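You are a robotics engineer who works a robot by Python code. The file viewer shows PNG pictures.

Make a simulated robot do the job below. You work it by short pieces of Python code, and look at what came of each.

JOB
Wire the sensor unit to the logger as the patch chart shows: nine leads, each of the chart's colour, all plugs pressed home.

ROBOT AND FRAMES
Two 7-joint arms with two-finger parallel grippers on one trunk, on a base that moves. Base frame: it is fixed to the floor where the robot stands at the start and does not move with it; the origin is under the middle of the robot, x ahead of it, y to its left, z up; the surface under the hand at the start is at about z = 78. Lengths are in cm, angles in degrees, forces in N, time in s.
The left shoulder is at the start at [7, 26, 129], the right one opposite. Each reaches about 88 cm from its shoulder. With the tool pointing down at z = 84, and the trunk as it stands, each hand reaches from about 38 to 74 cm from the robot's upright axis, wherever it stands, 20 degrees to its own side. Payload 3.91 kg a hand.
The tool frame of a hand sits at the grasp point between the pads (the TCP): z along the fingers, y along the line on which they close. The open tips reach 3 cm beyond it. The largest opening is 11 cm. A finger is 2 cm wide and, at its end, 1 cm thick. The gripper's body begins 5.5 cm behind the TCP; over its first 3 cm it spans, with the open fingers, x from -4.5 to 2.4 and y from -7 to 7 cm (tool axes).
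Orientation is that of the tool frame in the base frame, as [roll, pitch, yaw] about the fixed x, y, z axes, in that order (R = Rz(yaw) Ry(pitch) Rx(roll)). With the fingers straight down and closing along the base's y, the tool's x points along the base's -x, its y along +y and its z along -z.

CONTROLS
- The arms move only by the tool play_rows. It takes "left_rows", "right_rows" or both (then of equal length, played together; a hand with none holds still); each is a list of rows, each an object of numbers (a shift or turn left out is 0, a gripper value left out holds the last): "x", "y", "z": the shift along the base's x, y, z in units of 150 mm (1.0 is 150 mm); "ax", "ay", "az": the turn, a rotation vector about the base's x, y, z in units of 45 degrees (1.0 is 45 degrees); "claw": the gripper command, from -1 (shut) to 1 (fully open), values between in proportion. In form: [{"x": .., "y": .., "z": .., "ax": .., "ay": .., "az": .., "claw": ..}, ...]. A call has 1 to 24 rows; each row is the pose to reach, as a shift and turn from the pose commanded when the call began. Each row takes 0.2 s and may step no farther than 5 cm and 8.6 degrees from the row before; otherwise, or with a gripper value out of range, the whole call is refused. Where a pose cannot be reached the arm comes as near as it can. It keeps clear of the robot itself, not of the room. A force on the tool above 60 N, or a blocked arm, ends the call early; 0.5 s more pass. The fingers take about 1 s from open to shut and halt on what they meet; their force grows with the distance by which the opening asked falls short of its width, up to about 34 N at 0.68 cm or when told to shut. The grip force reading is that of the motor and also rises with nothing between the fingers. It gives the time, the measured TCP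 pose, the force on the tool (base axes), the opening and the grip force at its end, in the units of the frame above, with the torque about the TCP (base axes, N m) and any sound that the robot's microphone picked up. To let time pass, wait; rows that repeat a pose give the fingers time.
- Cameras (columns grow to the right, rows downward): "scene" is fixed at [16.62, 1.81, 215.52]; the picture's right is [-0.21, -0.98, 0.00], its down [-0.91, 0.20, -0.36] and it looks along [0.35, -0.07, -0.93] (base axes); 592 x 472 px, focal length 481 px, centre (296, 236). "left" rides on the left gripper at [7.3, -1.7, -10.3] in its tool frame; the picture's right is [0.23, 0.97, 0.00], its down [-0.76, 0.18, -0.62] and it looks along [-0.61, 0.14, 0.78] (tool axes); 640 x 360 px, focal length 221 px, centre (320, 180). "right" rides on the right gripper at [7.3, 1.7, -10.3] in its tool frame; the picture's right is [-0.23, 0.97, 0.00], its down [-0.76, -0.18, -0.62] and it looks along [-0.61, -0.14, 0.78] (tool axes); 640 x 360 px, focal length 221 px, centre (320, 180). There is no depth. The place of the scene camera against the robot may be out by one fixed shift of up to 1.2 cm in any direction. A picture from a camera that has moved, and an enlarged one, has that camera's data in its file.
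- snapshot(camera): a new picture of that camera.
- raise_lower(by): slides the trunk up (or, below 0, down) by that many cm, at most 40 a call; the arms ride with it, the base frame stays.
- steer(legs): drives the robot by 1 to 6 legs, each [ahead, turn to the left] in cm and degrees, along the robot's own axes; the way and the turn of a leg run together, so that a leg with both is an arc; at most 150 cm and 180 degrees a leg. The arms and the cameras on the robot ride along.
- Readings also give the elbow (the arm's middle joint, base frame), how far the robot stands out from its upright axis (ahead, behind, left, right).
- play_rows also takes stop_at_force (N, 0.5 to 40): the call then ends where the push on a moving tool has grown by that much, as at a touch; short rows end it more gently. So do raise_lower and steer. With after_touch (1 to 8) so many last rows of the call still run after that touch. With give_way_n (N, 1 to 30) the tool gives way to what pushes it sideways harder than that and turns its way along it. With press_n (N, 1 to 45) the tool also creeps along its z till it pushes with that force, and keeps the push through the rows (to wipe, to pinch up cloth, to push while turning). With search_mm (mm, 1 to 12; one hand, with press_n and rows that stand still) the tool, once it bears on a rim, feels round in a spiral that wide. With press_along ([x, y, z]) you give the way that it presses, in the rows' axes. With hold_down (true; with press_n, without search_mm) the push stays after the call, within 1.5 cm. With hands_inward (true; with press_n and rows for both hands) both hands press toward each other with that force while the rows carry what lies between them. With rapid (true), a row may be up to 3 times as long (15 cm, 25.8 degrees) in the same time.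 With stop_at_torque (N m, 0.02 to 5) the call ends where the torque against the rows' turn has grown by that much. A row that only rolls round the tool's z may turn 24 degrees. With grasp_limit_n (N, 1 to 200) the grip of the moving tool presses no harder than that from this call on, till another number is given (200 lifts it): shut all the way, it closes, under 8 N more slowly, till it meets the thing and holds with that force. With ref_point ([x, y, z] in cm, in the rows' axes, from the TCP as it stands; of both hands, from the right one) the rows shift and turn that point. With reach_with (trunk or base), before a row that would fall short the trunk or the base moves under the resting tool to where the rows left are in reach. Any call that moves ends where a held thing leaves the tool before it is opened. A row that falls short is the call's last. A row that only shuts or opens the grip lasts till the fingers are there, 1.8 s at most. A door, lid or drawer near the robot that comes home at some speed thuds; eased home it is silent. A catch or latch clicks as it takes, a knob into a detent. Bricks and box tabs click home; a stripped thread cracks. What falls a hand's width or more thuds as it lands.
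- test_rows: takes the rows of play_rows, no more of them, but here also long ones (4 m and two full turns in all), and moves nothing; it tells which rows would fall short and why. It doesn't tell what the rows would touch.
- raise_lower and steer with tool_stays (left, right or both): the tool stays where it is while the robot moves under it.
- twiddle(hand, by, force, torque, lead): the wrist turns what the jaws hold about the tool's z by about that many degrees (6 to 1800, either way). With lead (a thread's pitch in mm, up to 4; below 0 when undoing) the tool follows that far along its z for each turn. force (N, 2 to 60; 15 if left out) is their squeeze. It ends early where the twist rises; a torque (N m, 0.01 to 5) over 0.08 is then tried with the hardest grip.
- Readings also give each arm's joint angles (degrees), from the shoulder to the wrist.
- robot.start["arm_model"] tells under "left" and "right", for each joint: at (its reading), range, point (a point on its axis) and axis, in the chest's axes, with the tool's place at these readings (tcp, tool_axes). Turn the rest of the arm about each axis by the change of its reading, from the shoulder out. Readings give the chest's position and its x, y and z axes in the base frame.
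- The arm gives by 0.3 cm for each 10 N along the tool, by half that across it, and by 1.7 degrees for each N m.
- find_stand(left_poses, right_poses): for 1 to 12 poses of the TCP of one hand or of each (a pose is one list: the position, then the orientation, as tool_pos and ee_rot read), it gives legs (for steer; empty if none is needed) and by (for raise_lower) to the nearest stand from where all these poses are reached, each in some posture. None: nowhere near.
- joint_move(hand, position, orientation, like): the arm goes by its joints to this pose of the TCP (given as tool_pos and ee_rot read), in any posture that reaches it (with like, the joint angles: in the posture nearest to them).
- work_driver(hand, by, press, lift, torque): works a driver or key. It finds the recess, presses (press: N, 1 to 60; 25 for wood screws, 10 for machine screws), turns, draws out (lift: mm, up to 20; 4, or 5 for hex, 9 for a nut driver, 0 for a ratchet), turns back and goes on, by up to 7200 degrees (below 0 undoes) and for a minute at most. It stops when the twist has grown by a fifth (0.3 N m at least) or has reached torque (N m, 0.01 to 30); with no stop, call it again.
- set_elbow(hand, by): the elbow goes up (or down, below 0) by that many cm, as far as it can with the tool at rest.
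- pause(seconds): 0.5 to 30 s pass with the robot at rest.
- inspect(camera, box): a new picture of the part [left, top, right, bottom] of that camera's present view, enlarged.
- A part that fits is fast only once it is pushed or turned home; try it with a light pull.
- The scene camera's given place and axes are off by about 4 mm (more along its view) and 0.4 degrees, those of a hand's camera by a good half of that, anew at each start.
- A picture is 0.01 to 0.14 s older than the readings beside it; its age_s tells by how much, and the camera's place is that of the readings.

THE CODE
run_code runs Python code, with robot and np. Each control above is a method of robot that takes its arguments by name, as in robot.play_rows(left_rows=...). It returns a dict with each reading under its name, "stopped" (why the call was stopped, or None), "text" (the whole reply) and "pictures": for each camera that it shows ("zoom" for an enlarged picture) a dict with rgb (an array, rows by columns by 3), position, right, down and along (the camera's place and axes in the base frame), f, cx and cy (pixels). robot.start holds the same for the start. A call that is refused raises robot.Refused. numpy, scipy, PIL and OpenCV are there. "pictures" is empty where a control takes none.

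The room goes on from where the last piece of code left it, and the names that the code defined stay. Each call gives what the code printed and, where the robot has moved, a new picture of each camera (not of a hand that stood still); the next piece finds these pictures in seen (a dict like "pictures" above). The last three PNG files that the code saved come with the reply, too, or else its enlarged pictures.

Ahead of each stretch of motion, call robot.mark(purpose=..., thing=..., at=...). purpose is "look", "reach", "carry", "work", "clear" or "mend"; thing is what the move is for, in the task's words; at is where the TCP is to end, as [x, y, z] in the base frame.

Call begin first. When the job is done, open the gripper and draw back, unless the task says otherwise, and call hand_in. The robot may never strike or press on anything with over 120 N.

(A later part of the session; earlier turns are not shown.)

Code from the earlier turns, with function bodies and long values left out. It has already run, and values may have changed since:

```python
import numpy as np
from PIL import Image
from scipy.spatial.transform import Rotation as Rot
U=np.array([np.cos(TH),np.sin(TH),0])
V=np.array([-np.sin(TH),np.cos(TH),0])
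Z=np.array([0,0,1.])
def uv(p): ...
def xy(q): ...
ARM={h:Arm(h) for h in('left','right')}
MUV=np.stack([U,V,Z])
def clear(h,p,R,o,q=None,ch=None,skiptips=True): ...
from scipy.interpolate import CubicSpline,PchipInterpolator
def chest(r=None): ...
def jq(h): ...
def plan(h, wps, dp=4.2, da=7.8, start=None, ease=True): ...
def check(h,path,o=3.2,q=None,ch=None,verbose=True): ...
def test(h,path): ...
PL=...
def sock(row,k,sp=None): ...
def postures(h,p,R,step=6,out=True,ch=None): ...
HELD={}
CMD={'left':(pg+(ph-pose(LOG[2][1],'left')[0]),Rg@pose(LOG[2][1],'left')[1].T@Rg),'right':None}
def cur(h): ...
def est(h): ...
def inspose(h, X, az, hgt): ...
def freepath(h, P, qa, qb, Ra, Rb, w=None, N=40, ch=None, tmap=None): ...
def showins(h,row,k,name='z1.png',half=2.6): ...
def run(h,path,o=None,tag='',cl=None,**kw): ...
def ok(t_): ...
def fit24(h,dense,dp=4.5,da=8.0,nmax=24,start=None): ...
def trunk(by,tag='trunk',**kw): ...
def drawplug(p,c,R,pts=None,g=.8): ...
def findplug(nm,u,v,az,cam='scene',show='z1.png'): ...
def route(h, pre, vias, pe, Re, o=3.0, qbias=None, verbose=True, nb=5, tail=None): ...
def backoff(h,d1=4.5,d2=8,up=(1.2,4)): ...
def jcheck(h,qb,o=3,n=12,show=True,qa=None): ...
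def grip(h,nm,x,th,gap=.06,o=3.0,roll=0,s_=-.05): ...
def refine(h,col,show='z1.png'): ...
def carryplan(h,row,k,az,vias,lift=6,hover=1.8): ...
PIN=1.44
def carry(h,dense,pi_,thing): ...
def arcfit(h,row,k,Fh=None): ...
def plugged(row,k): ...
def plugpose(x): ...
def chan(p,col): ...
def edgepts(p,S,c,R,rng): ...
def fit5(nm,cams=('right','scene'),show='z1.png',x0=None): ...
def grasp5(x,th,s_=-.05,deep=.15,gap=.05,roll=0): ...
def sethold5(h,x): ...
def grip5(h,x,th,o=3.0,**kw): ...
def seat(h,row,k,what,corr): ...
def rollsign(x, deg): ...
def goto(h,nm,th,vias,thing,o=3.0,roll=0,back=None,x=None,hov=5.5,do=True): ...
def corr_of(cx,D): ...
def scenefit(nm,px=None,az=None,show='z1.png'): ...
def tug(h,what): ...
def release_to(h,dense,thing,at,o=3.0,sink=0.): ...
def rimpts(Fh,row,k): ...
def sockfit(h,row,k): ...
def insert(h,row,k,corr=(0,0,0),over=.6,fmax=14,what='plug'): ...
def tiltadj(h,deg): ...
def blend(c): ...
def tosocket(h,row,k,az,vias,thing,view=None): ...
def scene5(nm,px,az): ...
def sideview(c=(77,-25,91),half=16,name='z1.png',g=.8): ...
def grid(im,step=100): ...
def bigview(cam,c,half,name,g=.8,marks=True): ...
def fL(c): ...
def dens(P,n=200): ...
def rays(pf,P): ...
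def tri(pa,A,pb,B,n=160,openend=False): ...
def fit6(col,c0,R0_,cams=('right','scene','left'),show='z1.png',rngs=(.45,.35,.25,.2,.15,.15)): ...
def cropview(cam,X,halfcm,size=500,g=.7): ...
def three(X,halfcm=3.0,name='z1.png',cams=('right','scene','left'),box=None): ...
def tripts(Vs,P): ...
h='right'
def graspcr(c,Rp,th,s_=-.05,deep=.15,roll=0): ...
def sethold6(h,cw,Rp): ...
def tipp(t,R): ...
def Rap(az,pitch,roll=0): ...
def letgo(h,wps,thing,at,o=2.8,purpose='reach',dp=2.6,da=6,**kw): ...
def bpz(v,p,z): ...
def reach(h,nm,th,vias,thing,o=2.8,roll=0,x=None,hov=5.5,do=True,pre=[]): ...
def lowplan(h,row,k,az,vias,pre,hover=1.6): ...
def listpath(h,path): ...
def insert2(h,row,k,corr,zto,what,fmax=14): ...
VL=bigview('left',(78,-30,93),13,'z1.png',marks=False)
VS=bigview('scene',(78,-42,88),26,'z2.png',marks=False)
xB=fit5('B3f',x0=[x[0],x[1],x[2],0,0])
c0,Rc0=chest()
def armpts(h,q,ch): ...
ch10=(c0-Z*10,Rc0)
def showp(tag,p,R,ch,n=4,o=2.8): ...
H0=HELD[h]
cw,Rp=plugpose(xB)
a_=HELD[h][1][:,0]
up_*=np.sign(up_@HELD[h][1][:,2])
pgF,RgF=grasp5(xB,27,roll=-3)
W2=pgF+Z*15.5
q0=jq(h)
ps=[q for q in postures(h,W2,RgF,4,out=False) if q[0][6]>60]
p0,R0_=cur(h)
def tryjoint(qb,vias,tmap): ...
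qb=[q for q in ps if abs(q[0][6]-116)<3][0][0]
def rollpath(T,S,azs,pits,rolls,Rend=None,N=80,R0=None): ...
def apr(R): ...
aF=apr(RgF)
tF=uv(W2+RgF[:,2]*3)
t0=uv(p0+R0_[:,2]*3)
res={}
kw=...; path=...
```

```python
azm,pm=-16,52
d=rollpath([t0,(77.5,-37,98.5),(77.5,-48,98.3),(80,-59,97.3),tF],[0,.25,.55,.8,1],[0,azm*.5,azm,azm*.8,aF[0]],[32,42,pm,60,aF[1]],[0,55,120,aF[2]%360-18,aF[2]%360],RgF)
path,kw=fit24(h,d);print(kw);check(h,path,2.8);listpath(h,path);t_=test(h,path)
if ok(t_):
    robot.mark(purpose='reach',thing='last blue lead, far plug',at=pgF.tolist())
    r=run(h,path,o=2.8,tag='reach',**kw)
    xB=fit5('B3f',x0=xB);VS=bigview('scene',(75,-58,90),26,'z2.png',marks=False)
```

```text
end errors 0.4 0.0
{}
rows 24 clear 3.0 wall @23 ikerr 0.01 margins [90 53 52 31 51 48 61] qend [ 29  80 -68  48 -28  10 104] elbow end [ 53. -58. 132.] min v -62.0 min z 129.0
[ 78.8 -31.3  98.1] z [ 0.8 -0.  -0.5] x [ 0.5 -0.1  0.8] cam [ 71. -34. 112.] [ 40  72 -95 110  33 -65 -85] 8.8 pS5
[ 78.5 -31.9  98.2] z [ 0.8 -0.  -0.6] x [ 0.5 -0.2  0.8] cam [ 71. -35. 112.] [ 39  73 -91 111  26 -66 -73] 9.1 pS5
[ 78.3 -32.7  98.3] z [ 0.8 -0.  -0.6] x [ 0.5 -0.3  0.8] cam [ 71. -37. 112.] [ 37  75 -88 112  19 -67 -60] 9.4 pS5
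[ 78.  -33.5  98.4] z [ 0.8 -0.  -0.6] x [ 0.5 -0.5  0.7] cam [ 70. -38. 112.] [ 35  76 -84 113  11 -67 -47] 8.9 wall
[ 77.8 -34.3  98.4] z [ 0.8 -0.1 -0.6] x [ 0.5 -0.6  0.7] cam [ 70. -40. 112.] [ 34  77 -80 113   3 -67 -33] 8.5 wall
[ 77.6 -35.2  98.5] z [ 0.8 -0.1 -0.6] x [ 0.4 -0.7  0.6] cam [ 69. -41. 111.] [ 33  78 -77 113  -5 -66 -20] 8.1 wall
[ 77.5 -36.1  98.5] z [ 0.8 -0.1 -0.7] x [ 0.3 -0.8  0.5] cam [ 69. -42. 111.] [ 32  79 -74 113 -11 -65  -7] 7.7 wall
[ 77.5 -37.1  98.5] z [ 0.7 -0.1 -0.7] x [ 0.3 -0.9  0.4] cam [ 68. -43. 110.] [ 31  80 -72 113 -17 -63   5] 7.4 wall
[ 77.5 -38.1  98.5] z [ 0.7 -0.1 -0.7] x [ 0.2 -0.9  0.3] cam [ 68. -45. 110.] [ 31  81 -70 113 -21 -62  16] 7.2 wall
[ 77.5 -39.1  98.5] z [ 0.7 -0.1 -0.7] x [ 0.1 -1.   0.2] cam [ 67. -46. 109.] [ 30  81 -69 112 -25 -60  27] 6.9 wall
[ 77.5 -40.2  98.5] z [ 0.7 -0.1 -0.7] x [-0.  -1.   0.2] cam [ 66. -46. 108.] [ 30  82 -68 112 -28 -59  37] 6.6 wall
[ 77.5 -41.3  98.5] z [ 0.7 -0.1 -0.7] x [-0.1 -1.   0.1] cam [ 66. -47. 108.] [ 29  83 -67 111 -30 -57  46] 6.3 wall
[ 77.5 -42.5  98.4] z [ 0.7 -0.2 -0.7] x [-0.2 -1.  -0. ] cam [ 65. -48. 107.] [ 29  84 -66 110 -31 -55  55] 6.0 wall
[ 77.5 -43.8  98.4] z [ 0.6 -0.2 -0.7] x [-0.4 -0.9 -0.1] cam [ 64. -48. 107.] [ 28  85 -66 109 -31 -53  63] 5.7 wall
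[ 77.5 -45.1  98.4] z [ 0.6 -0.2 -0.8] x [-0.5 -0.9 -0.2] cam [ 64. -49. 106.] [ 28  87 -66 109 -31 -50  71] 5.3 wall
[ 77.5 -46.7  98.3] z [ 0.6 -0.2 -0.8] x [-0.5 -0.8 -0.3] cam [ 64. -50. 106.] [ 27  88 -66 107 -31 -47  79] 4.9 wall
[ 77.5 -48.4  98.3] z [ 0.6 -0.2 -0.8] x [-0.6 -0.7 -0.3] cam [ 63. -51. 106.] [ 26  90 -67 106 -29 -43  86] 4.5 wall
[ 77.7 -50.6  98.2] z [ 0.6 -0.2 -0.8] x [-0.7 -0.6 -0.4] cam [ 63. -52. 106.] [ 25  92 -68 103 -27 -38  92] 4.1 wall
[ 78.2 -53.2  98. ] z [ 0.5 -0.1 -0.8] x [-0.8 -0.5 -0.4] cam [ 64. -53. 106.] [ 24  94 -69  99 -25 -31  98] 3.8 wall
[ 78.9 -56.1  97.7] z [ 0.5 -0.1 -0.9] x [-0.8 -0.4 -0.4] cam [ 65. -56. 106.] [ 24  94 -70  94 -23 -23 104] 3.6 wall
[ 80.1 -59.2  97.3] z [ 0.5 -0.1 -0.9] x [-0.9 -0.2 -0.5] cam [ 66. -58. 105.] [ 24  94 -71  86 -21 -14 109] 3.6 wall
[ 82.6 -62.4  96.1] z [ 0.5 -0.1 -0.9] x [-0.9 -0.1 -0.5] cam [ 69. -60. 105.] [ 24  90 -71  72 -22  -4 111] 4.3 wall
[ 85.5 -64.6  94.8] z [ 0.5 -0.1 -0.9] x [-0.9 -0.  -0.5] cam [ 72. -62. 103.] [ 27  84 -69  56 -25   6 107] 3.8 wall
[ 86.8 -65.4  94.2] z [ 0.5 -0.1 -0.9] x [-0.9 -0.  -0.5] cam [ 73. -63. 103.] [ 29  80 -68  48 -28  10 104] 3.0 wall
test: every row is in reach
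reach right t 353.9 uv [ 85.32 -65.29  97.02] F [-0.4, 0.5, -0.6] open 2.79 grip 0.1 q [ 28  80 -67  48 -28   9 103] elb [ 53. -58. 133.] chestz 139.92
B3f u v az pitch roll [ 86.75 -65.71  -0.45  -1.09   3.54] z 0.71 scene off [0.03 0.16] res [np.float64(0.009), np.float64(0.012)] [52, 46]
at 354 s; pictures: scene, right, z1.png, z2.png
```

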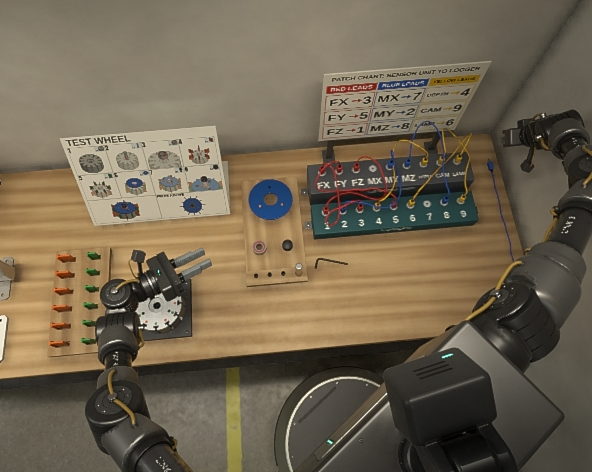

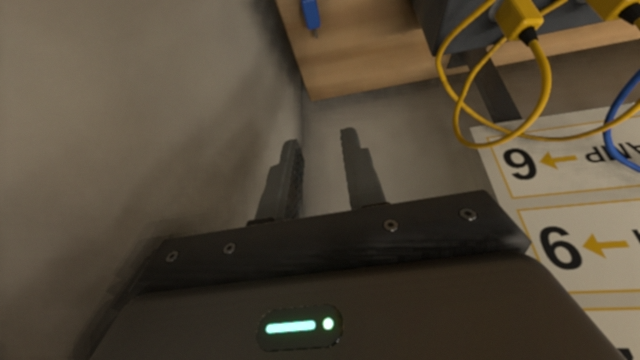

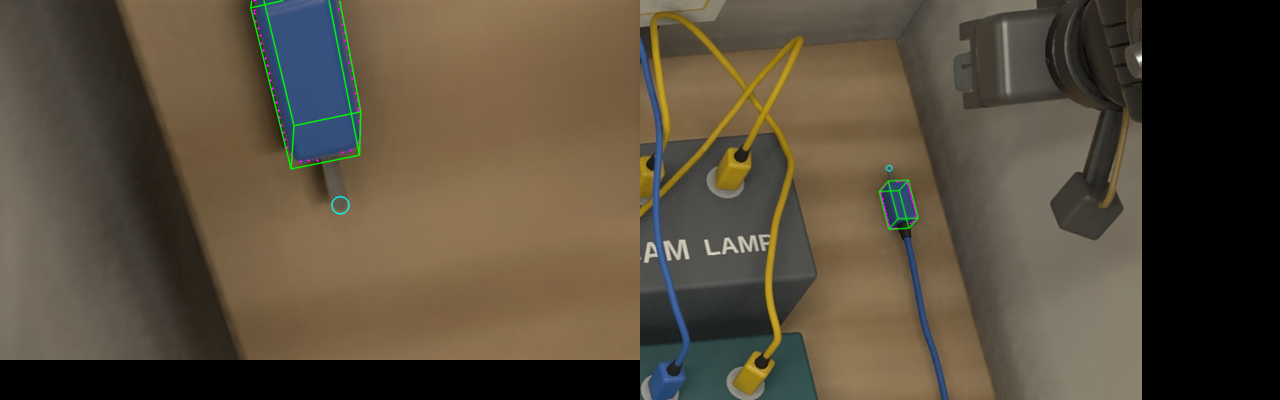

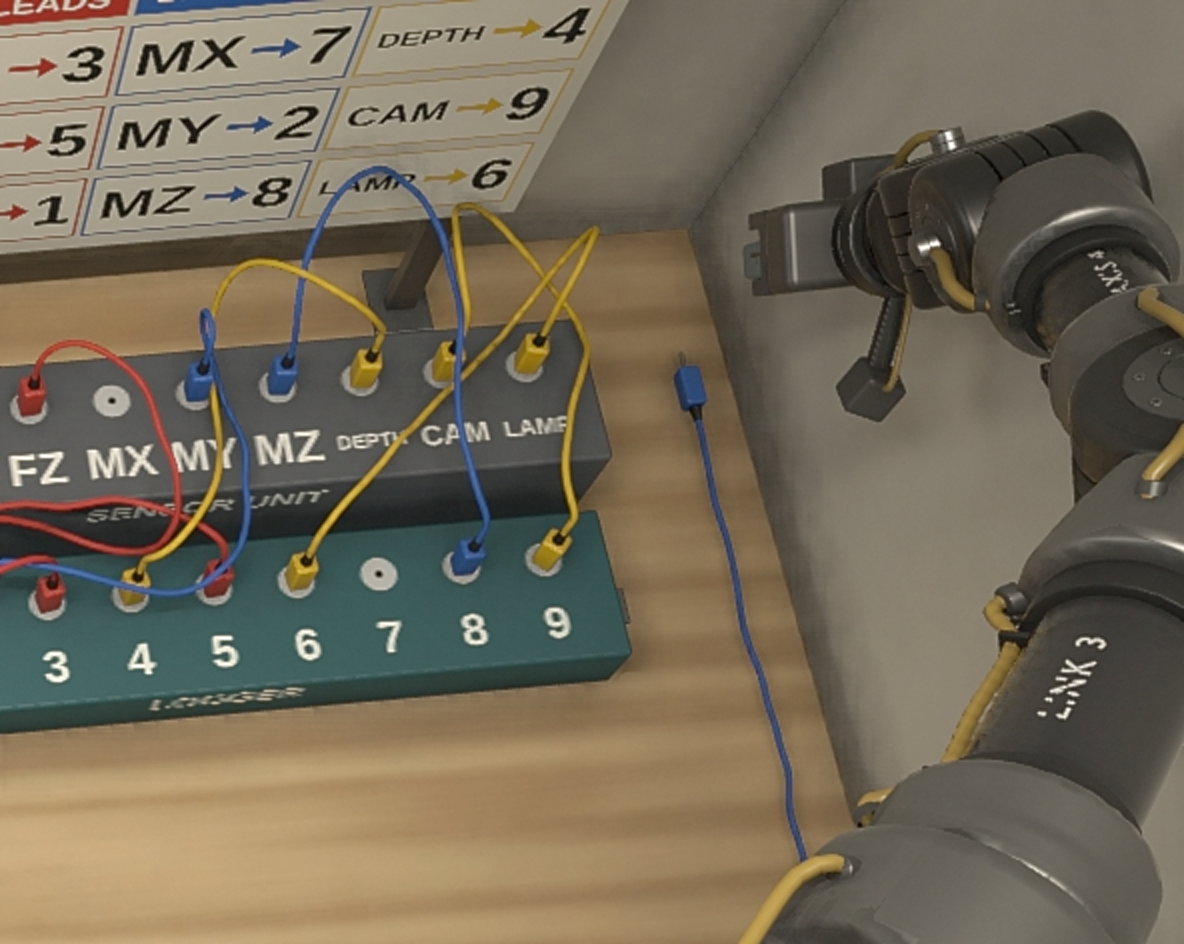

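```python
r=trunk(-10.5)
xB=fit5('B3f',x0=xB);pg,Rg=grasp5(np.r_[xB[:3],0,0],27,roll=-2);print(clear(h,pg,Rg,2.8,jq(h),chest()),(plugpose(xB)[0]-pg)@Rg[:,2]);t_=test(h,plan(h,[(pg,Rg)]))
```

```text
trunk left t 355.8 uv [53.72 24.84 95.79] F [-0.6, 0.6, 0.3] open 2.96 grip 0.0 q [  66   15 -113   40   27   68  -78] elb [ 19.  36. 114.] chestz 129.66
trunk right t 355.8 uv [ 85.46 -65.23  86.52] F [0.6, -0.7, -0.3] open 2.79 grip 0.0 q [ 29  80 -67  48 -27   9 103] elb [ 53. -58. 122.] chestz 129.66
   left cmd - reading [-0.22  0.04 -0.02]
   right cmd - reading [-0.07 -0.03 -0.14]
B3f u v az pitch roll [ 86.65 -65.63  -0.37   0.29   1.61] z 0.68 scene off [0.08 0.08] res [np.float64(0.011), np.float64(0.013)] [44, 34]
(np.float64(2.635796749219949), 'wall') 2.9183839656988977
test: every row is in reach
at 356 s; pictures: scene, right, left, z1.png
```

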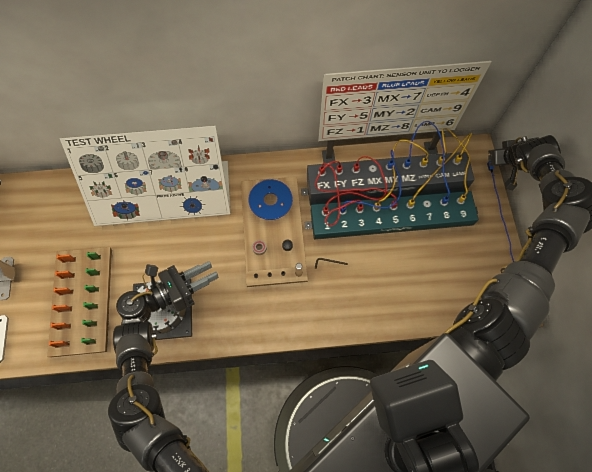

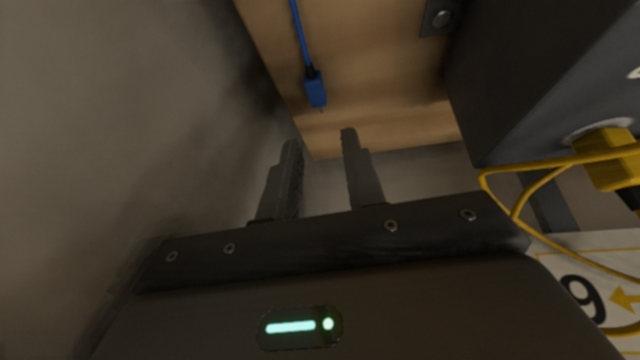

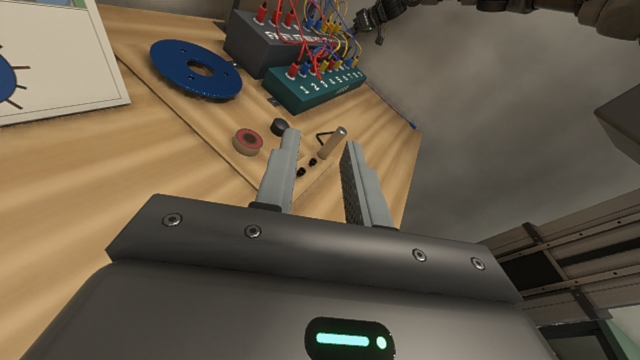

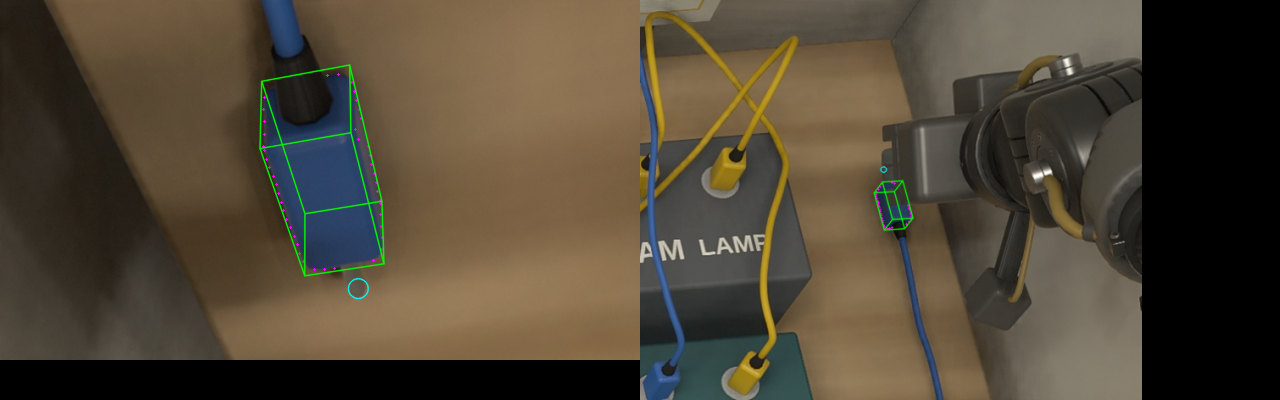

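```python
xB[3]=xB[4]=0
r=grip5(h,xB,27,o=2.8,roll=-2);refine(h,'B',show='z3.png')
```

```text
rows 4 clear 2.6 wall @2 ikerr 0.01 margins [95 69 77 28 57 98 70] qend [ 29  70 -70  30 -25  17  99] elbow end [ 54. -54. 117.] min v -57.0 min z 117.0
test: every row is in reach
grip right t 357.8 uv [ 85.26 -65.57  81.31] F [0.1, 0.0, -0.1] open 1.29 grip 33.2 q [ 28  71 -68  33 -24  15 100] elb [ 54. -55. 117.] chestz 129.62
held c [-0.08  0.    2.89] tilt 27.4
edges [(1, -0.35, np.float64(-0.01)), (1, -0.25, np.float64(-0.01)), (1, 0.25, np.float64(0.01)), (1, 0.35, np.float64(-0.18)), (-1, -0.42, np.float64(-0.01)), (-1, 0.42, np.float64(-0.02))]
shift along 0.01 up -0.00 (size -0.01) c [-0.08  0.    2.9 ]
at 358 s; pictures: scene, right, z3.png
```

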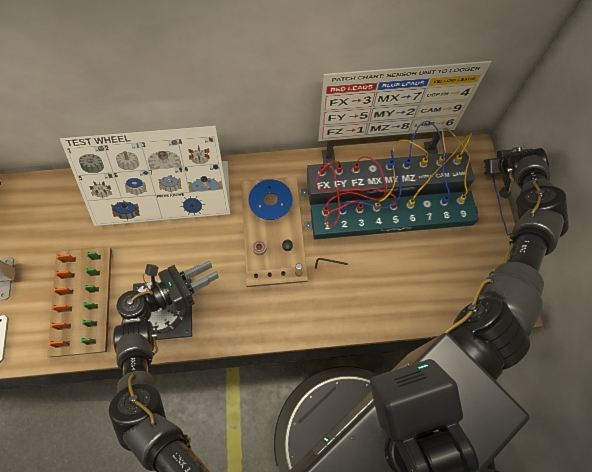

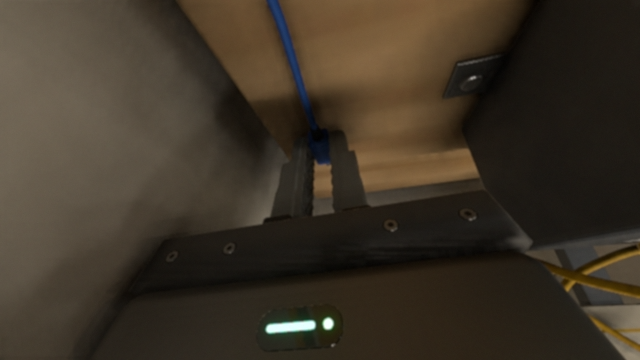

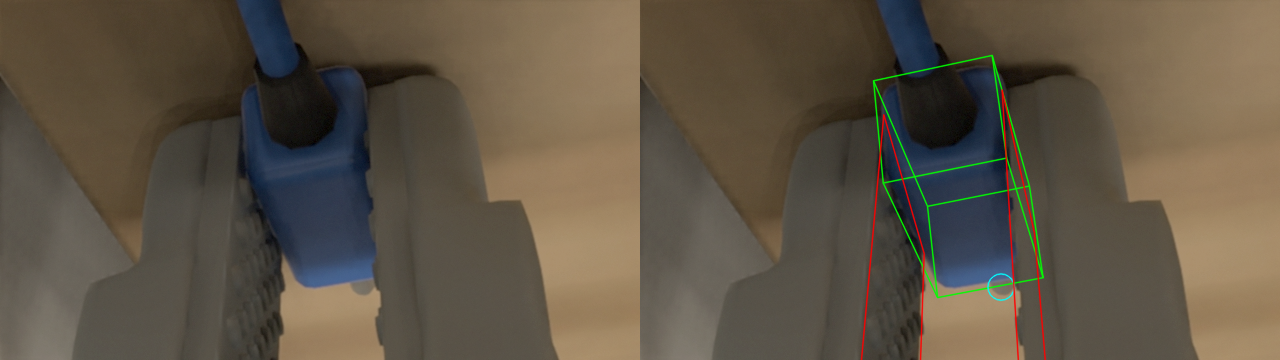

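```python
pi_,Ri=inspose(h,sock('L',7),0,PIN+1.7)
robot.mark(purpose='carry',thing='blue plug to logger socket 7',at=pi_.tolist())
r=trunk(10.3);CMD[h]=est(h)
p0,R0_=cur(h);a0=apr(R0_);t0=uv(p0+R0_[:,2]*3);print(a0,t0);res={}
for az in(-12,-4,5):
  pi_,Ri=inspose(h,sock('L',7),az,PIN+1.7);aE=apr(Ri);tE=uv(pi_+Ri[:,2]*3)
  for azm in(-10,-22):
    d=rollpath([t0,(78.5,-62.5,92),(71,-55,93.5),(69,-47,92.5),(70.8,-42,89.8),tE],[0,.12,.3,.6,.88,1],[a0[0],a0[0]-3,azm,azm,(az*3+azm)/4,aE[0]],[a0[1],61,56,44,31,aE[1]],[a0[2]%360,168,140,75,12,aE[2]],Ri)
    path,kw=fit24(h,d);print(az,azm,kw,end=' ');check(h,path,1.3);res[az,azm]=(d,pi_)
```

```text
trunk left t 359.8 uv [ 53.65  24.78 105.83] F [0.5, -0.7, 0.6] open 2.96 grip 0.1 q [  66   15 -113   41   26   68  -78] elb [ 20.  36. 124.] chestz 139.6
trunk right t 359.8 uv [ 85.28 -65.45  91.6 ] F [-0.5, 0.0, -1.2] open 1.28 grip 34.5 q [ 28  72 -68  34 -24  15 101] elb [ 54. -55. 127.] chestz 139.6
   left cmd - reading [-0.15  0.1   0.24]
   right cmd - reading [-0.06 -0.08  0.06]
(np.float64(-4.887969194756897), np.float64(62.32273201010835), np.float64(175.07753895528117)) [ 86.65 -65.6   88.99]
end errors 0.0 0.0
-12 -10 {} rows 24 clear 2.5 pL6 @23 ikerr 0.02 margins [64 51 67 31 11 54 57] qend [   9   59  -80   90   66  -58 -105] elbow end [ 49. -54. 118.] min v -62.0 min z 118.0
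end errors 0.0 0.0
-12 -22 {'rapid': True} rows 24 clear 2.5 pL6 @23 ikerr 0.01 margins [69 52 42 30  4 42 55] qend [  25   60 -105   90   69  -65  -95] elbow end [ 52. -52. 120.] min v -62.0 min z 120.0
end errors 0.0 0.0
-4 -10 {'rapid': True} rows 24 clear 2.7 pL6 @23 ikerr 0.02 margins [64 51 67 31 17 56 56] qend [   7   62  -80   91   62  -49 -103] elbow end [ 48. -56. 119.] min v -62.0 min z 119.0
end errors 0.0 0.0
-4 -22 {'rapid': True} rows 24 clear 2.7 pL6 @23 ikerr 0.01 margins [69 52 46 30 10 43 55] qend [  20   63 -101   90   66  -54  -96] elbow end [ 51. -54. 121.] min v -62.0 min z 121.0
end errors 0.0 0.0
5 -10 {'rapid': True} rows 24 clear 2.7 pL8 @23 ikerr 0.01 margins [64 51 67 31 21 57 56] qend [   5   65  -80   89   59  -39 -100] elbow end [ 48. -57. 121.] min v -62.0 min z 121.0
end errors 0.0 0.0
5 -22 {'rapid': True} rows 24 clear 2.7 pL8 @23 ikerr 0.01 margins [69 52 48 30 15 44 55] qend [ 17  65 -99  89  63 -43 -95] elbow end [ 51. -56. 122.] min v -62.0 min z 122.0
at 360 s; pictures: scene, right, left
```

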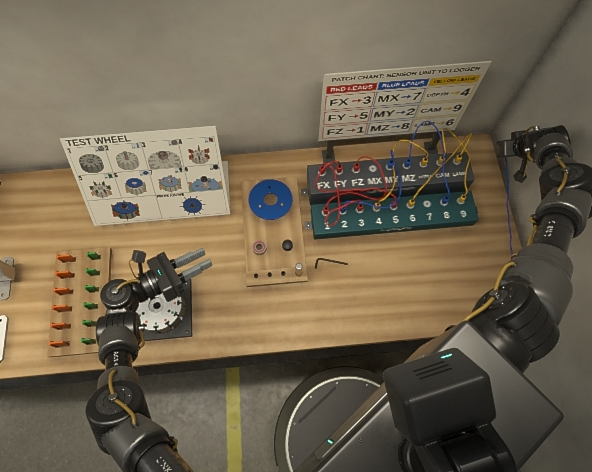

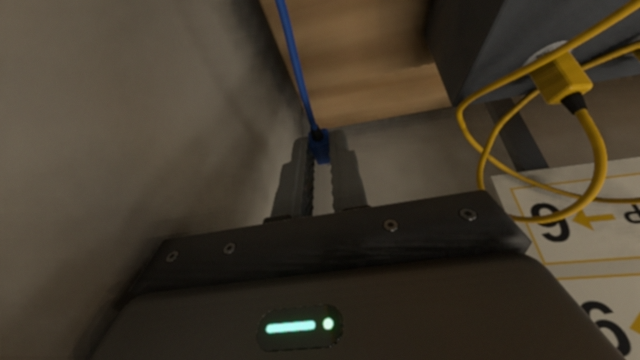

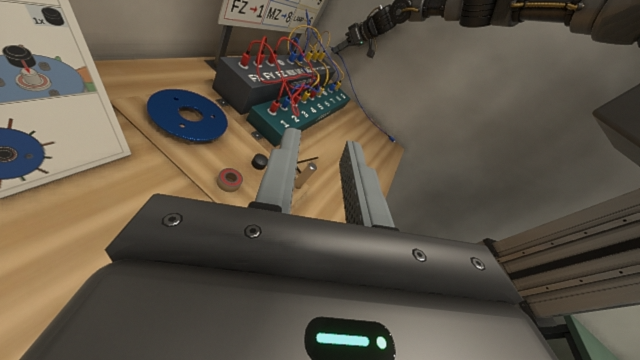

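```python
d,pi_=res[-4,-10];path,kw=fit24(h,d);listpath(h,path)
r=carry(h,d,pi_,'blue plug to logger socket 7')
refine(h,'B',show='z3.png');cr=blend(sockfit(h,'L',7));print(cr);showins(h,'L',7,'z3.png')
VL=bigview('left',(68,-42,89),14,'z1.png',marks=False);VS=bigview('scene',(62,-48,84),27,'z2.png',marks=False)
```

```text
[ 84.3 -65.   89.9] z [ 0.5 -0.  -0.9] x [-0.9 -0.  -0.5] cam [ 71. -63.  98.] [ 17  79 -63  51 -20   7 108] 3.4 wall
[ 80.2 -63.4  91.5] z [ 0.5 -0.1 -0.9] x [-0.9 -0.1 -0.5] cam [ 66. -61. 100.] [  7  88 -63  71 -11  -3 116] 4.3 wall
[ 76.4 -61.   92.5] z [ 0.5 -0.1 -0.9] x [-0.9 -0.2 -0.5] cam [ 62. -59. 101.] [  3  93 -66  85  -5 -13 115] 3.7 wall
[ 73.5 -58.4  93.1] z [ 0.5 -0.1 -0.9] x [-0.8 -0.3 -0.5] cam [ 59. -58. 101.] [  1  95 -67  96  -1 -23 108] 3.7 wall
[ 71.7 -56.3  93.4] z [ 0.5 -0.1 -0.8] x [-0.8 -0.4 -0.5] cam [ 57. -57. 101.] [  0  96 -68 102   1 -30  99] 3.7 wall
[ 70.8 -54.6  93.5] z [ 0.6 -0.1 -0.8] x [-0.7 -0.6 -0.4] cam [ 57. -56. 101.] [  0  95 -68 106   3 -35  90] 3.7 wall
[ 70.4 -53.3  93.5] z [ 0.6 -0.1 -0.8] x [-0.6 -0.7 -0.4] cam [ 56. -56. 101.] [ -1  94 -67 108   4 -39  80] 3.7 wall
[ 70.  -52.1  93.4] z [ 0.6 -0.1 -0.8] x [-0.6 -0.8 -0.3] cam [ 56. -56. 101.] [ -1  93 -67 110   7 -43  70] 3.7 wall
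[ 69.7 -51.   93.2] z [ 0.6 -0.1 -0.8] x [-0.5 -0.9 -0.2] cam [ 56. -55. 101.] [ -1  92 -67 111   9 -46  59] 3.7 wall
[ 69.4 -50.1  93.1] z [ 0.6 -0.1 -0.8] x [-0.4 -0.9 -0.2] cam [ 56. -55. 101.] [ -2  91 -67 112  13 -49  48] 3.7 wall
[ 69.2 -49.2  93. ] z [ 0.7 -0.1 -0.7] x [-0.3 -1.  -0.1] cam [ 57. -55. 102.] [ -2  89 -67 113  17 -52  36] 3.7 wall
[ 69.1 -48.3  92.8] z [ 0.7 -0.1 -0.7] x [-0.2 -1.   0. ] cam [ 57. -54. 102.] [ -2  87 -68 113  21 -54  24] 3.8 wall
[ 69.  -47.5  92.6] z [ 0.7 -0.1 -0.7] x [-0.1 -1.   0.1] cam [ 58. -54. 102.] [ -2  85 -68 113  27 -56  10] 3.9 wall
[ 69.  -46.7  92.4] z [ 0.7 -0.1 -0.7] x [ 0.  -1.   0.2] cam [ 58. -53. 103.] [ -2  83 -69 113  33 -58  -4] 4.0 wall
[ 69.1 -46.   92.2] z [ 0.7 -0.1 -0.7] x [ 0.1 -0.9  0.3] cam [ 59. -52. 103.] [ -2  81 -70 113  39 -59 -18] 4.3 wall
[ 69.2 -45.3  92. ] z [ 0.8 -0.1 -0.6] x [ 0.2 -0.9  0.4] cam [ 59. -51. 103.] [ -2  78 -71 112  45 -59 -32] 4.6 wall
[ 69.3 -44.6  91.7] z [ 0.8 -0.1 -0.6] x [ 0.3 -0.8  0.5] cam [ 60. -50. 104.] [ -1  76 -73 111  51 -59 -45] 4.9 wall
[ 69.5 -44.   91.5] z [ 0.8 -0.1 -0.6] x [ 0.4 -0.7  0.6] cam [ 61. -49. 104.] [  0  74 -74 110  56 -59 -58] 5.4 wall
[ 69.8 -43.4  91.1] z [ 0.8 -0.1 -0.6] x [ 0.4 -0.6  0.7] cam [ 61. -48. 104.] [  1  72 -75 108  60 -58 -70] 5.3 pL8
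[ 70.1 -42.9  90.7] z [ 0.8 -0.1 -0.6] x [ 0.5 -0.5  0.8] cam [ 62. -47. 104.] [  2  70 -77 106  63 -56 -81] 4.9 pL8
[ 70.5 -42.3  90.2] z [ 0.8 -0.1 -0.5] x [ 0.5 -0.3  0.8] cam [ 62. -45. 104.] [  3  68 -78 104  66 -55 -91] 4.5 pL8
[ 71.2 -41.8  89.4] z [ 0.9 -0.1 -0.5] x [ 0.5 -0.2  0.9] cam [ 63. -44. 103.] [  4  66 -79 100  67 -53 -99] 3.8 pL8
[ 72.8 -41.4  88. ] z [ 0.9 -0.1 -0.5] x [ 0.5 -0.1  0.9] cam [ 64. -43. 102.] [   6   63  -79   94   64  -51 -102] 2.8 pL8
[ 73.8 -41.3  87.1] z [ 0.9 -0.1 -0.5] x [ 0.5 -0.   0.9] cam [ 65. -42. 101.] [   7   62  -80   91   62  -49 -103] 2.7 pL6
rows 24 clear 2.7 pL6 @23 ikerr 0.02 margins [64 51 67 31 17 56 56] qend [   7   62  -80   91   62  -49 -103] elbow end [ 48. -56. 119.] min v -62.0 min z 119.0
test: every row is in reach
carry right t 365.1 uv [ 71.17 -40.93  88.61] F [-1.0, 0.1, 0.3] open 1.29 grip 33.9 q [   9   62  -84   91   62  -51 -101] elb [ 49. -56. 120.] chestz 139.63
edges [(1, -0.35, np.float64(-0.02)), (1, -0.25, np.float64(0.24)), (1, 0.25, np.float64(0.0)), (1, 0.35, np.float64(-0.2)), (-1, -0.42, np.float64(0.01)), (-1, 0.42, np.float64(-0.01))]
shift along -0.00 up -0.01 (size -0.00) c [-0.08  0.    2.91]
  socket L7 seen - model [ 0.13 -0.03 -0.2   1.11] from [(5, 35), (7, 25), (8, 35), (9, 34)]
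[ 0.04 -0.   -0.06]
tip - socket [0.01 0.07 1.81] axis [-0. -0. -1.]
at 365 s; pictures: scene, right, z3.png, z1.png, z2.png
```

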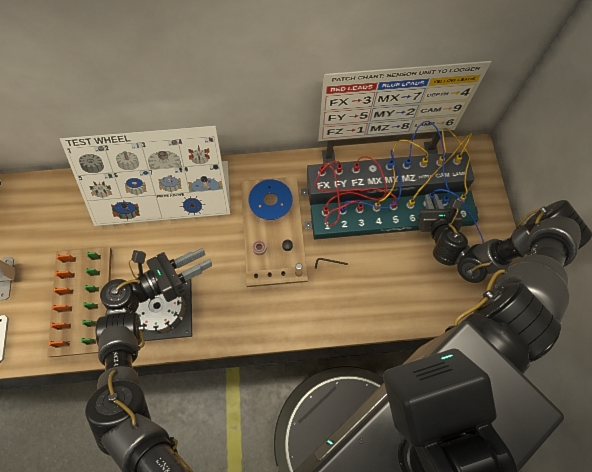

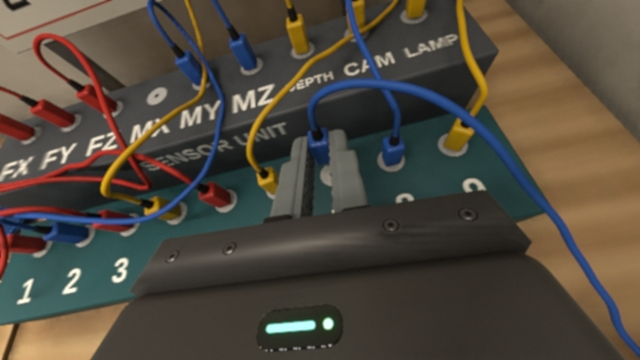

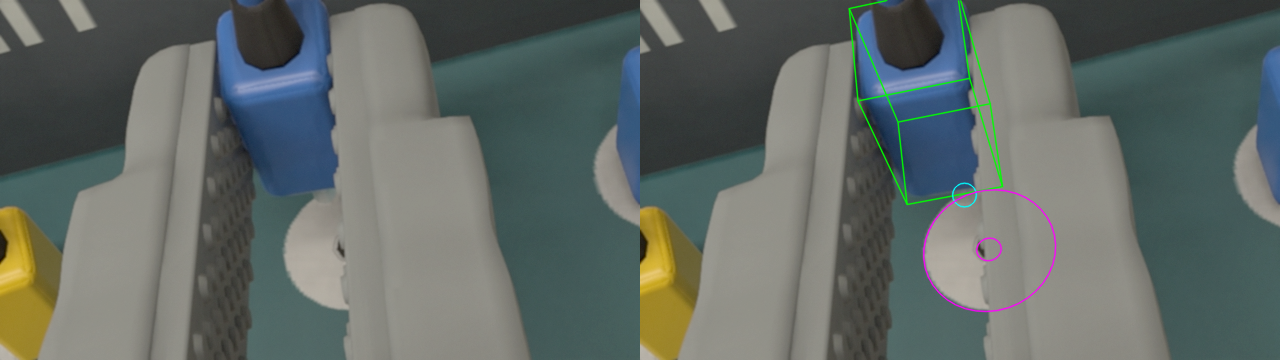

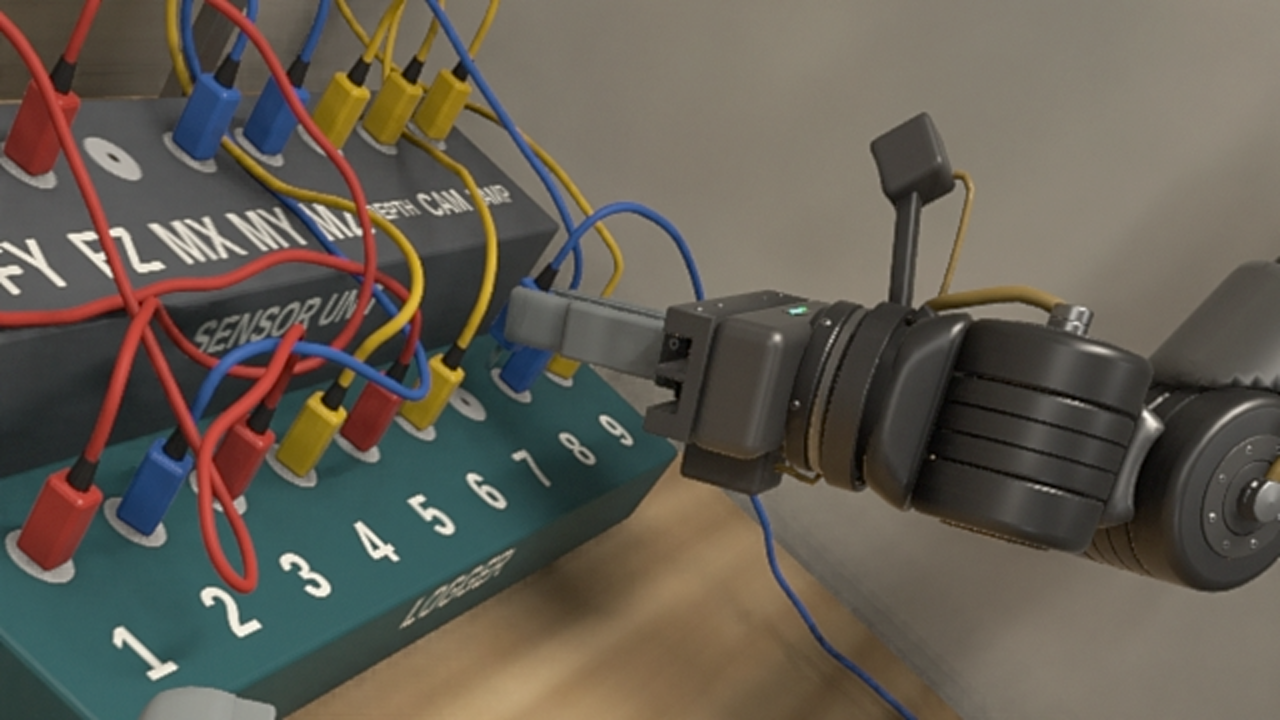

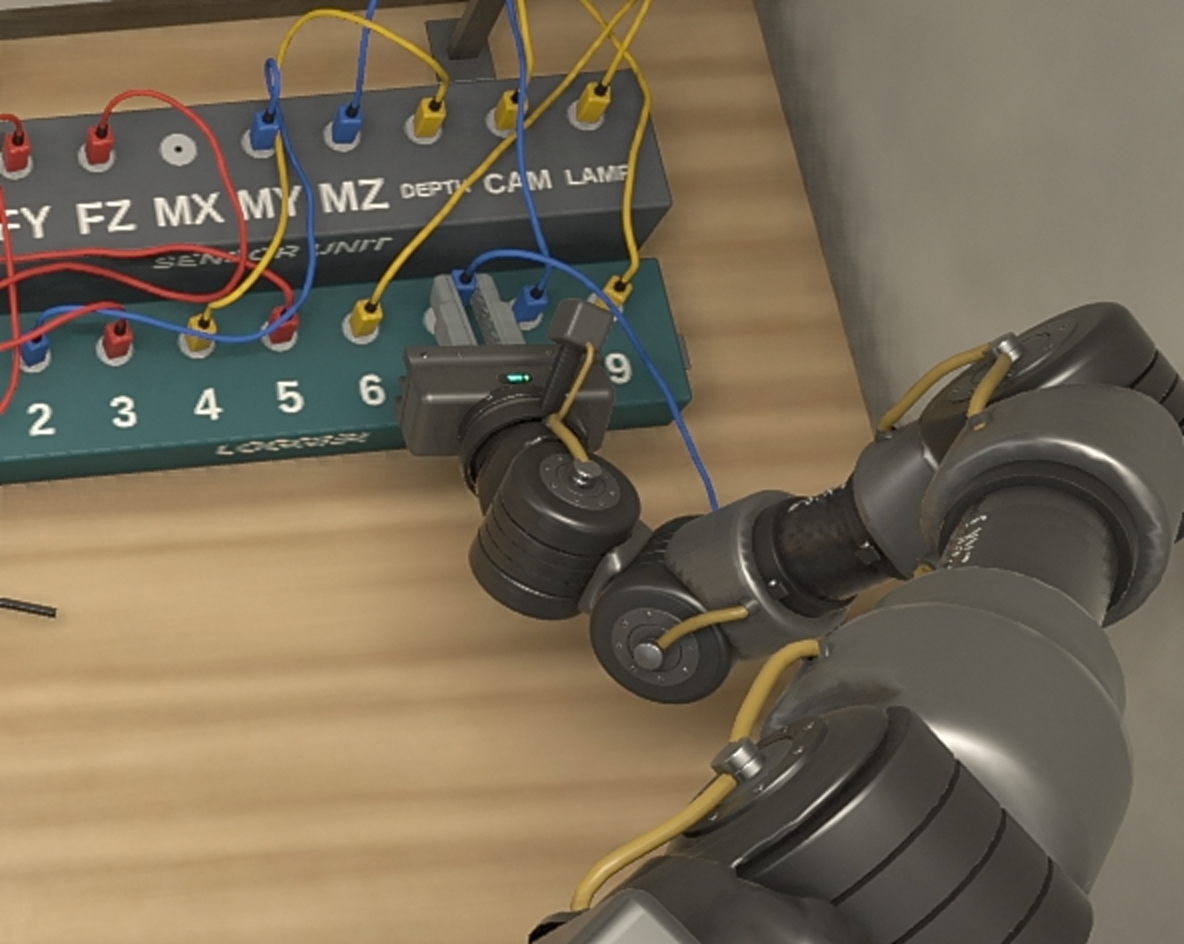

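```python
okk=seat(h,'L',7,'blue plug',cr);print(okk)
VL=bigview('left',(68,-42,89),14,'z1.png',marks=False)
v_=cropview('left',xy((46,-62,79)),8,size=800);Image.fromarray(v_['rgb']).save('z2.png')
```

```text
insert right t 368.5 uv [ 71.24 -41.03  85.43] F [0.7, 2.4, 0.9] open 1.28 grip 34.0 q [  8  58 -83  83  60 -48 -96] elb [ 48. -54. 118.] chestz 139.62
  STOPPED: stopped in row 13 (right hand): the force on the tool changed by as much as was asked; the commanded pose now lies on the row's line, as far along as the tool got
   ['heard: snap']
  off target by [0.03 0.15 0.86] 0.2
   []
tip [-0.01  0.01 -1.24] torque [0.08, -0.1, 0.06]
tug right t 369.4 uv [ 71.25 -41.02  85.44] F [0.4, 3.1, -2.2] open 1.28 grip 33.9 q [  8  58 -83  83  60 -48 -97] elb [ 48. -54. 117.] chestz 139.79
  rose by 0.10 asked 0.25
True
at 369 s; pictures: scene, right, z1.png, z2.png
```

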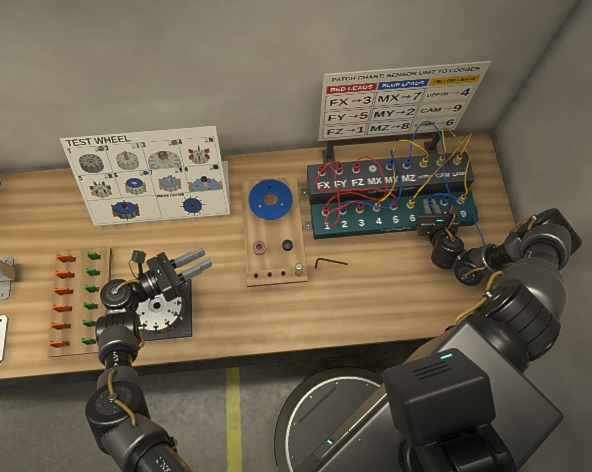

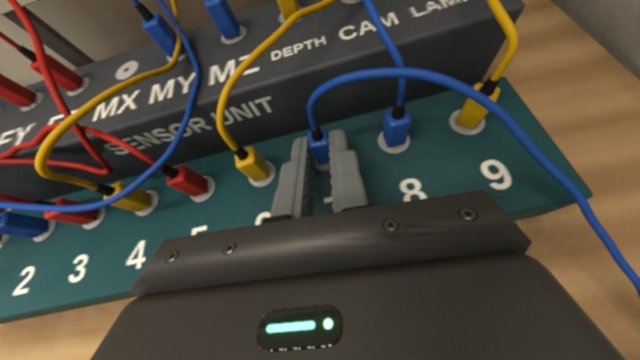

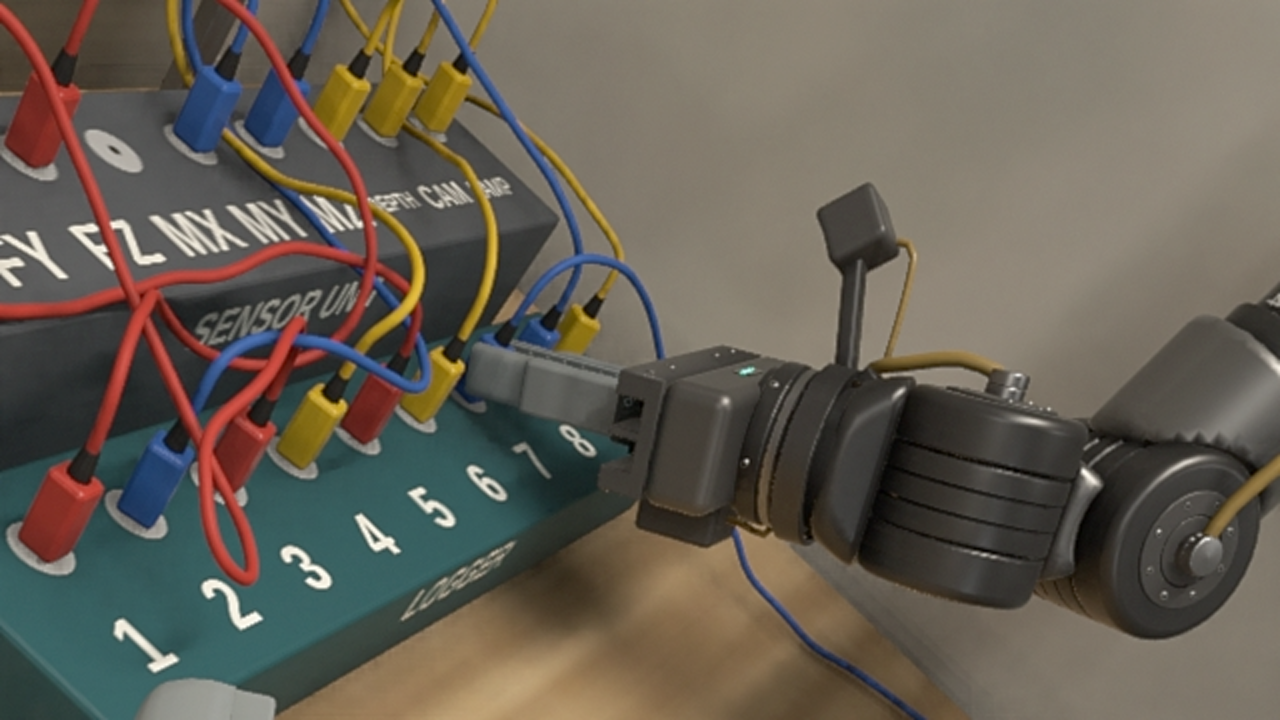

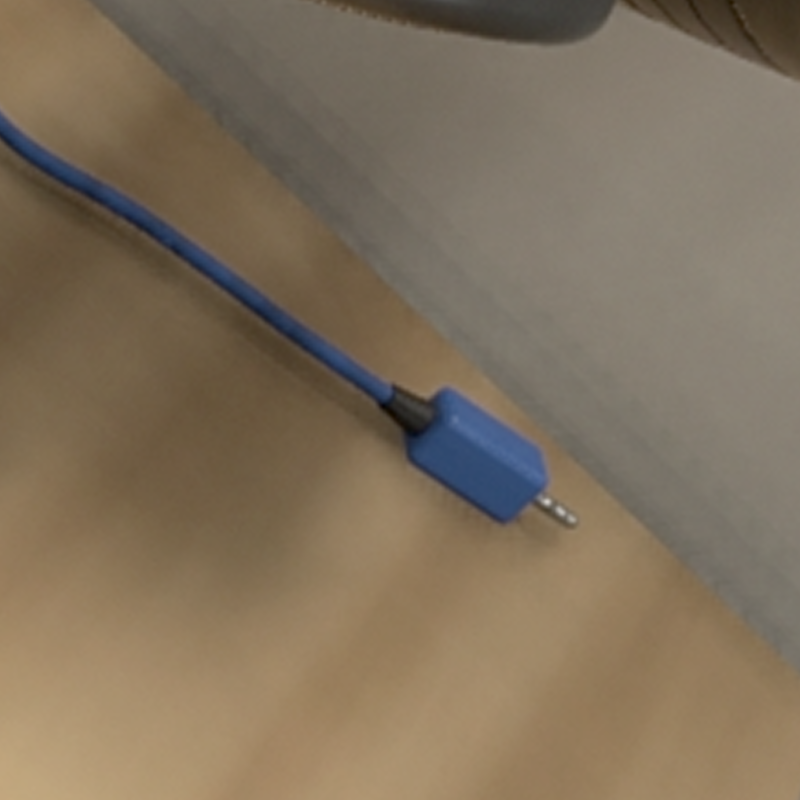

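```python
B1_=bpz(v_,(424,418),78.8);B2_=bpz(v_,(577,521),78.8);print(uv(B1_),uv(B2_),np.linalg.norm(B2_-B1_))
a=B2_-B1_;a/=np.linalg.norm(a);azN=np.degrees(np.arctan2(a@V,a@U));cN=uv(B1_+a*1.35);xN=np.array([cN[0],cN[1],azN,0,0]);PL['B3n']=tuple(xN[:3]);print(xN)
for roll in(-4,0,4):
    pg,Rg=grasp5(xN,29,roll=roll);print(roll,(Rg[:,2]@MUV.T).round(2));showp('grip',pg,Rg,chest(),3);showp('hover',pg+Z*5,Rg,chest(),3)
pe,Re=est(h);t0=uv(pe+Re[:,2]*3);a0=apr(Re)
pg,Rg=grasp5(xN,29,roll=3)
pre=[tipp(t0+[-3.5,.2,1.6],Re),tipp(t0+[-7.5,0,4.8],Rap(-5,34))]
dense=route(h,pre,[xy(v) for v in[(58,-47,95),(50,-57,92)]],pg+Z*5,Rg,o=2.8);path,kw=fit24(h,dense,nmax=22,start=(pe,Re));print(kw);listpath(h,path);t_=test(h,path+[(pg,Rg)])
```

```text
[ 45.35 -62.75  78.8 ] [ 41.52 -64.48  78.8 ] 4.201097648844255
[  44.12  -63.3  -155.67    0.      0.  ]
-4 [-0.47 -0.14 -0.87]
grip [([8, 75, -81, 74, -45, 8, -84], [50, -59, 127], 39, '2.9 table'), ([30, 74, -114, 76, -34, 13, -76], [53, -57, 128], 33, '2.9 table'), ([-11, 72, -50, 71, -56, 2, -92], [47, -60, 126], 28, '2.9 table')]
hover [([-12, 81, -55, 84, -51, 5, -84], [49, -61, 131], 33, '3.9 wall'), ([44, 82, -124, 86, -37, 10, -76], [53, -59, 133], 23, '5.5 wall'), ([-35, 74, -17, 81, -65, -3, -92], [45, -63, 129], 19, '2.1 wall')]
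0 [-0.44 -0.2  -0.87]
grip [([22, 75, -100, 77, -40, 6, -76], [52, -58, 128], 44, '3.0 table'), ([-3, 74, -64, 75, -51, 0, -84], [49, -60, 126], 33, '3.0 table'), ([-19, 69, -35, 73, -61, -7, -92], [46, -61, 124], 23, '3.0 table')]
hover [([18, 83, -92, 87, -45, 2, -76], [51, -60, 132], 39, '5.2 wall'), ([-29, 78, -30, 85, -59, -4, -84], [47, -62, 130], 25, '2.8 wall'), ([44, 27, 123, 83, 69, -11, -12], [56, -35, 115], 15, '6.0 wall')]
4 [-0.42 -0.26 -0.87]
grip [([10, 75, -83, 79, -46, -2, -76], [50, -59, 127], 38, '2.9 table'), ([36, 73, -120, 81, -35, 3, -68], [53, -56, 128], 27, '2.9 table'), ([-13, 71, -47, 77, -57, -9, -84], [47, -61, 125], 27, '2.9 table')]
hover [([-12, 81, -54, 89, -53, -6, -76], [49, -61, 131], 31, '3.9 wall'), ([47, 26, 126, 87, 62, -10, -12], [57, -33, 116], 21, '6.6 wall'), ([50, 81, -130, 91, -39, 0, -68], [53, -58, 133], 17, '6.6 wall')]
turn cost 31 rows 15 margin 9 err 0.0 elbow v -62 z 118 clear 3.2 wall [  9  82 -80  89 -48  -2 -74]
joint cost 34 rows 17 margin 9 err 0.0 elbow v -62 z 118 clear 3.0 wall [  8  82 -78  89 -48  -2 -74]
joint cost 36 rows 19 margin 9 err 0.0 elbow v -62 z 118 clear 3.1 wall [  8  82 -78  89 -48  -2 -74]
joint cost 75 rows 41 margin 1 err 0.0 elbow v -62 z 102 clear 3.2 wall [ 33  20 108  82  82 -24  -3]
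{}
[ 71.7 -41.2  85.2] z [ 0.9 -0.1 -0.5] x [ 0.5 -0.   0.9] cam [ 63. -42.  99.] [   7   59  -85   88   67  -49 -103] 1.7 logger
[ 68.1 -41.2  87.6] z [ 0.9 -0.1 -0.5] x [ 0.5 -0.   0.9] cam [ 60. -42. 102.] [   5   62  -86  100   74  -53 -111] 4.1 logger
[ 65.4 -42.   89.8] z [ 0.8 -0.1 -0.6] x [ 0.6 -0.   0.8] cam [ 59. -43. 105.] [   4   69  -87  111   73  -56 -112] 6.6 logger
[ 63.5 -43.6  91.2] z [ 0.7 -0.1 -0.7] x [0.7 0.  0.7] cam [ 59. -44. 107.] [   5   77  -88  118   58  -58 -101] 5.1 wall
[ 61.6 -45.3  92.1] z [ 0.6 -0.1 -0.8] x [0.8 0.1 0.6] cam [ 59. -46. 108.] [  7  86 -88 122  36 -57 -85] 4.0 wall
[ 59.6 -47.1  92.4] z [ 0.5 -0.1 -0.9] x [0.9 0.1 0.5] cam [ 60. -47. 109.] [  9  91 -86 124  16 -52 -72] 3.5 wall
[ 57.6 -49.   92.1] z [ 0.4 -0.1 -0.9] x [0.9 0.1 0.4] cam [ 60. -49. 108.] [ 11  95 -85 123   1 -45 -63] 3.3 wall
[ 55.6 -51.1  91.5] z [ 0.3 -0.1 -1. ] x [1.  0.2 0.3] cam [ 60. -50. 107.] [ 11  96 -83 122  -9 -38 -60] 3.2 wall
[ 53.6 -53.3  90.8] z [ 0.1 -0.1 -1. ] x [1.  0.2 0.1] cam [ 60. -52. 106.] [ 11  97 -82 119 -17 -31 -59] 3.2 wall
[ 51.6 -55.4  89.9] z [ 0.  -0.1 -1. ] x [ 1.   0.2 -0. ] cam [ 59. -53. 104.] [ 10  96 -81 115 -24 -23 -60] 3.3 wall
[ 49.7 -57.4  89.1] z [-0.1 -0.1 -1. ] x [ 1.   0.3 -0.1] cam [ 59. -55. 102.] [ 10  95 -81 111 -31 -17 -61] 3.4 wall
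[ 48.  -59.2  88. ] z [-0.2 -0.2 -1. ] x [ 0.9  0.3 -0.3] cam [ 59. -56.  99.] [ 10  92 -80 105 -38 -11 -64] 3.6 wall
[ 46.3 -61.   86.5] z [-0.3 -0.2 -0.9] x [ 0.9  0.3 -0.4] cam [ 59. -57.  96.] [ 10  88 -79  98 -45  -6 -69] 4.1 wall
[ 44.9 -62.4  84.9] z [-0.4 -0.2 -0.9] x [ 0.8  0.3 -0.5] cam [ 58. -58.  93.] [ 11  83 -79  91 -50  -3 -73] 4.8 wall
[ 44.2 -63.3  83.7] z [-0.4 -0.2 -0.9] x [ 0.8  0.3 -0.5] cam [ 57. -59.  92.] [  9  82 -80  89 -48  -2 -74] 4.9 wall
test: every row is in reach
at 369 s; pictures: scene
```

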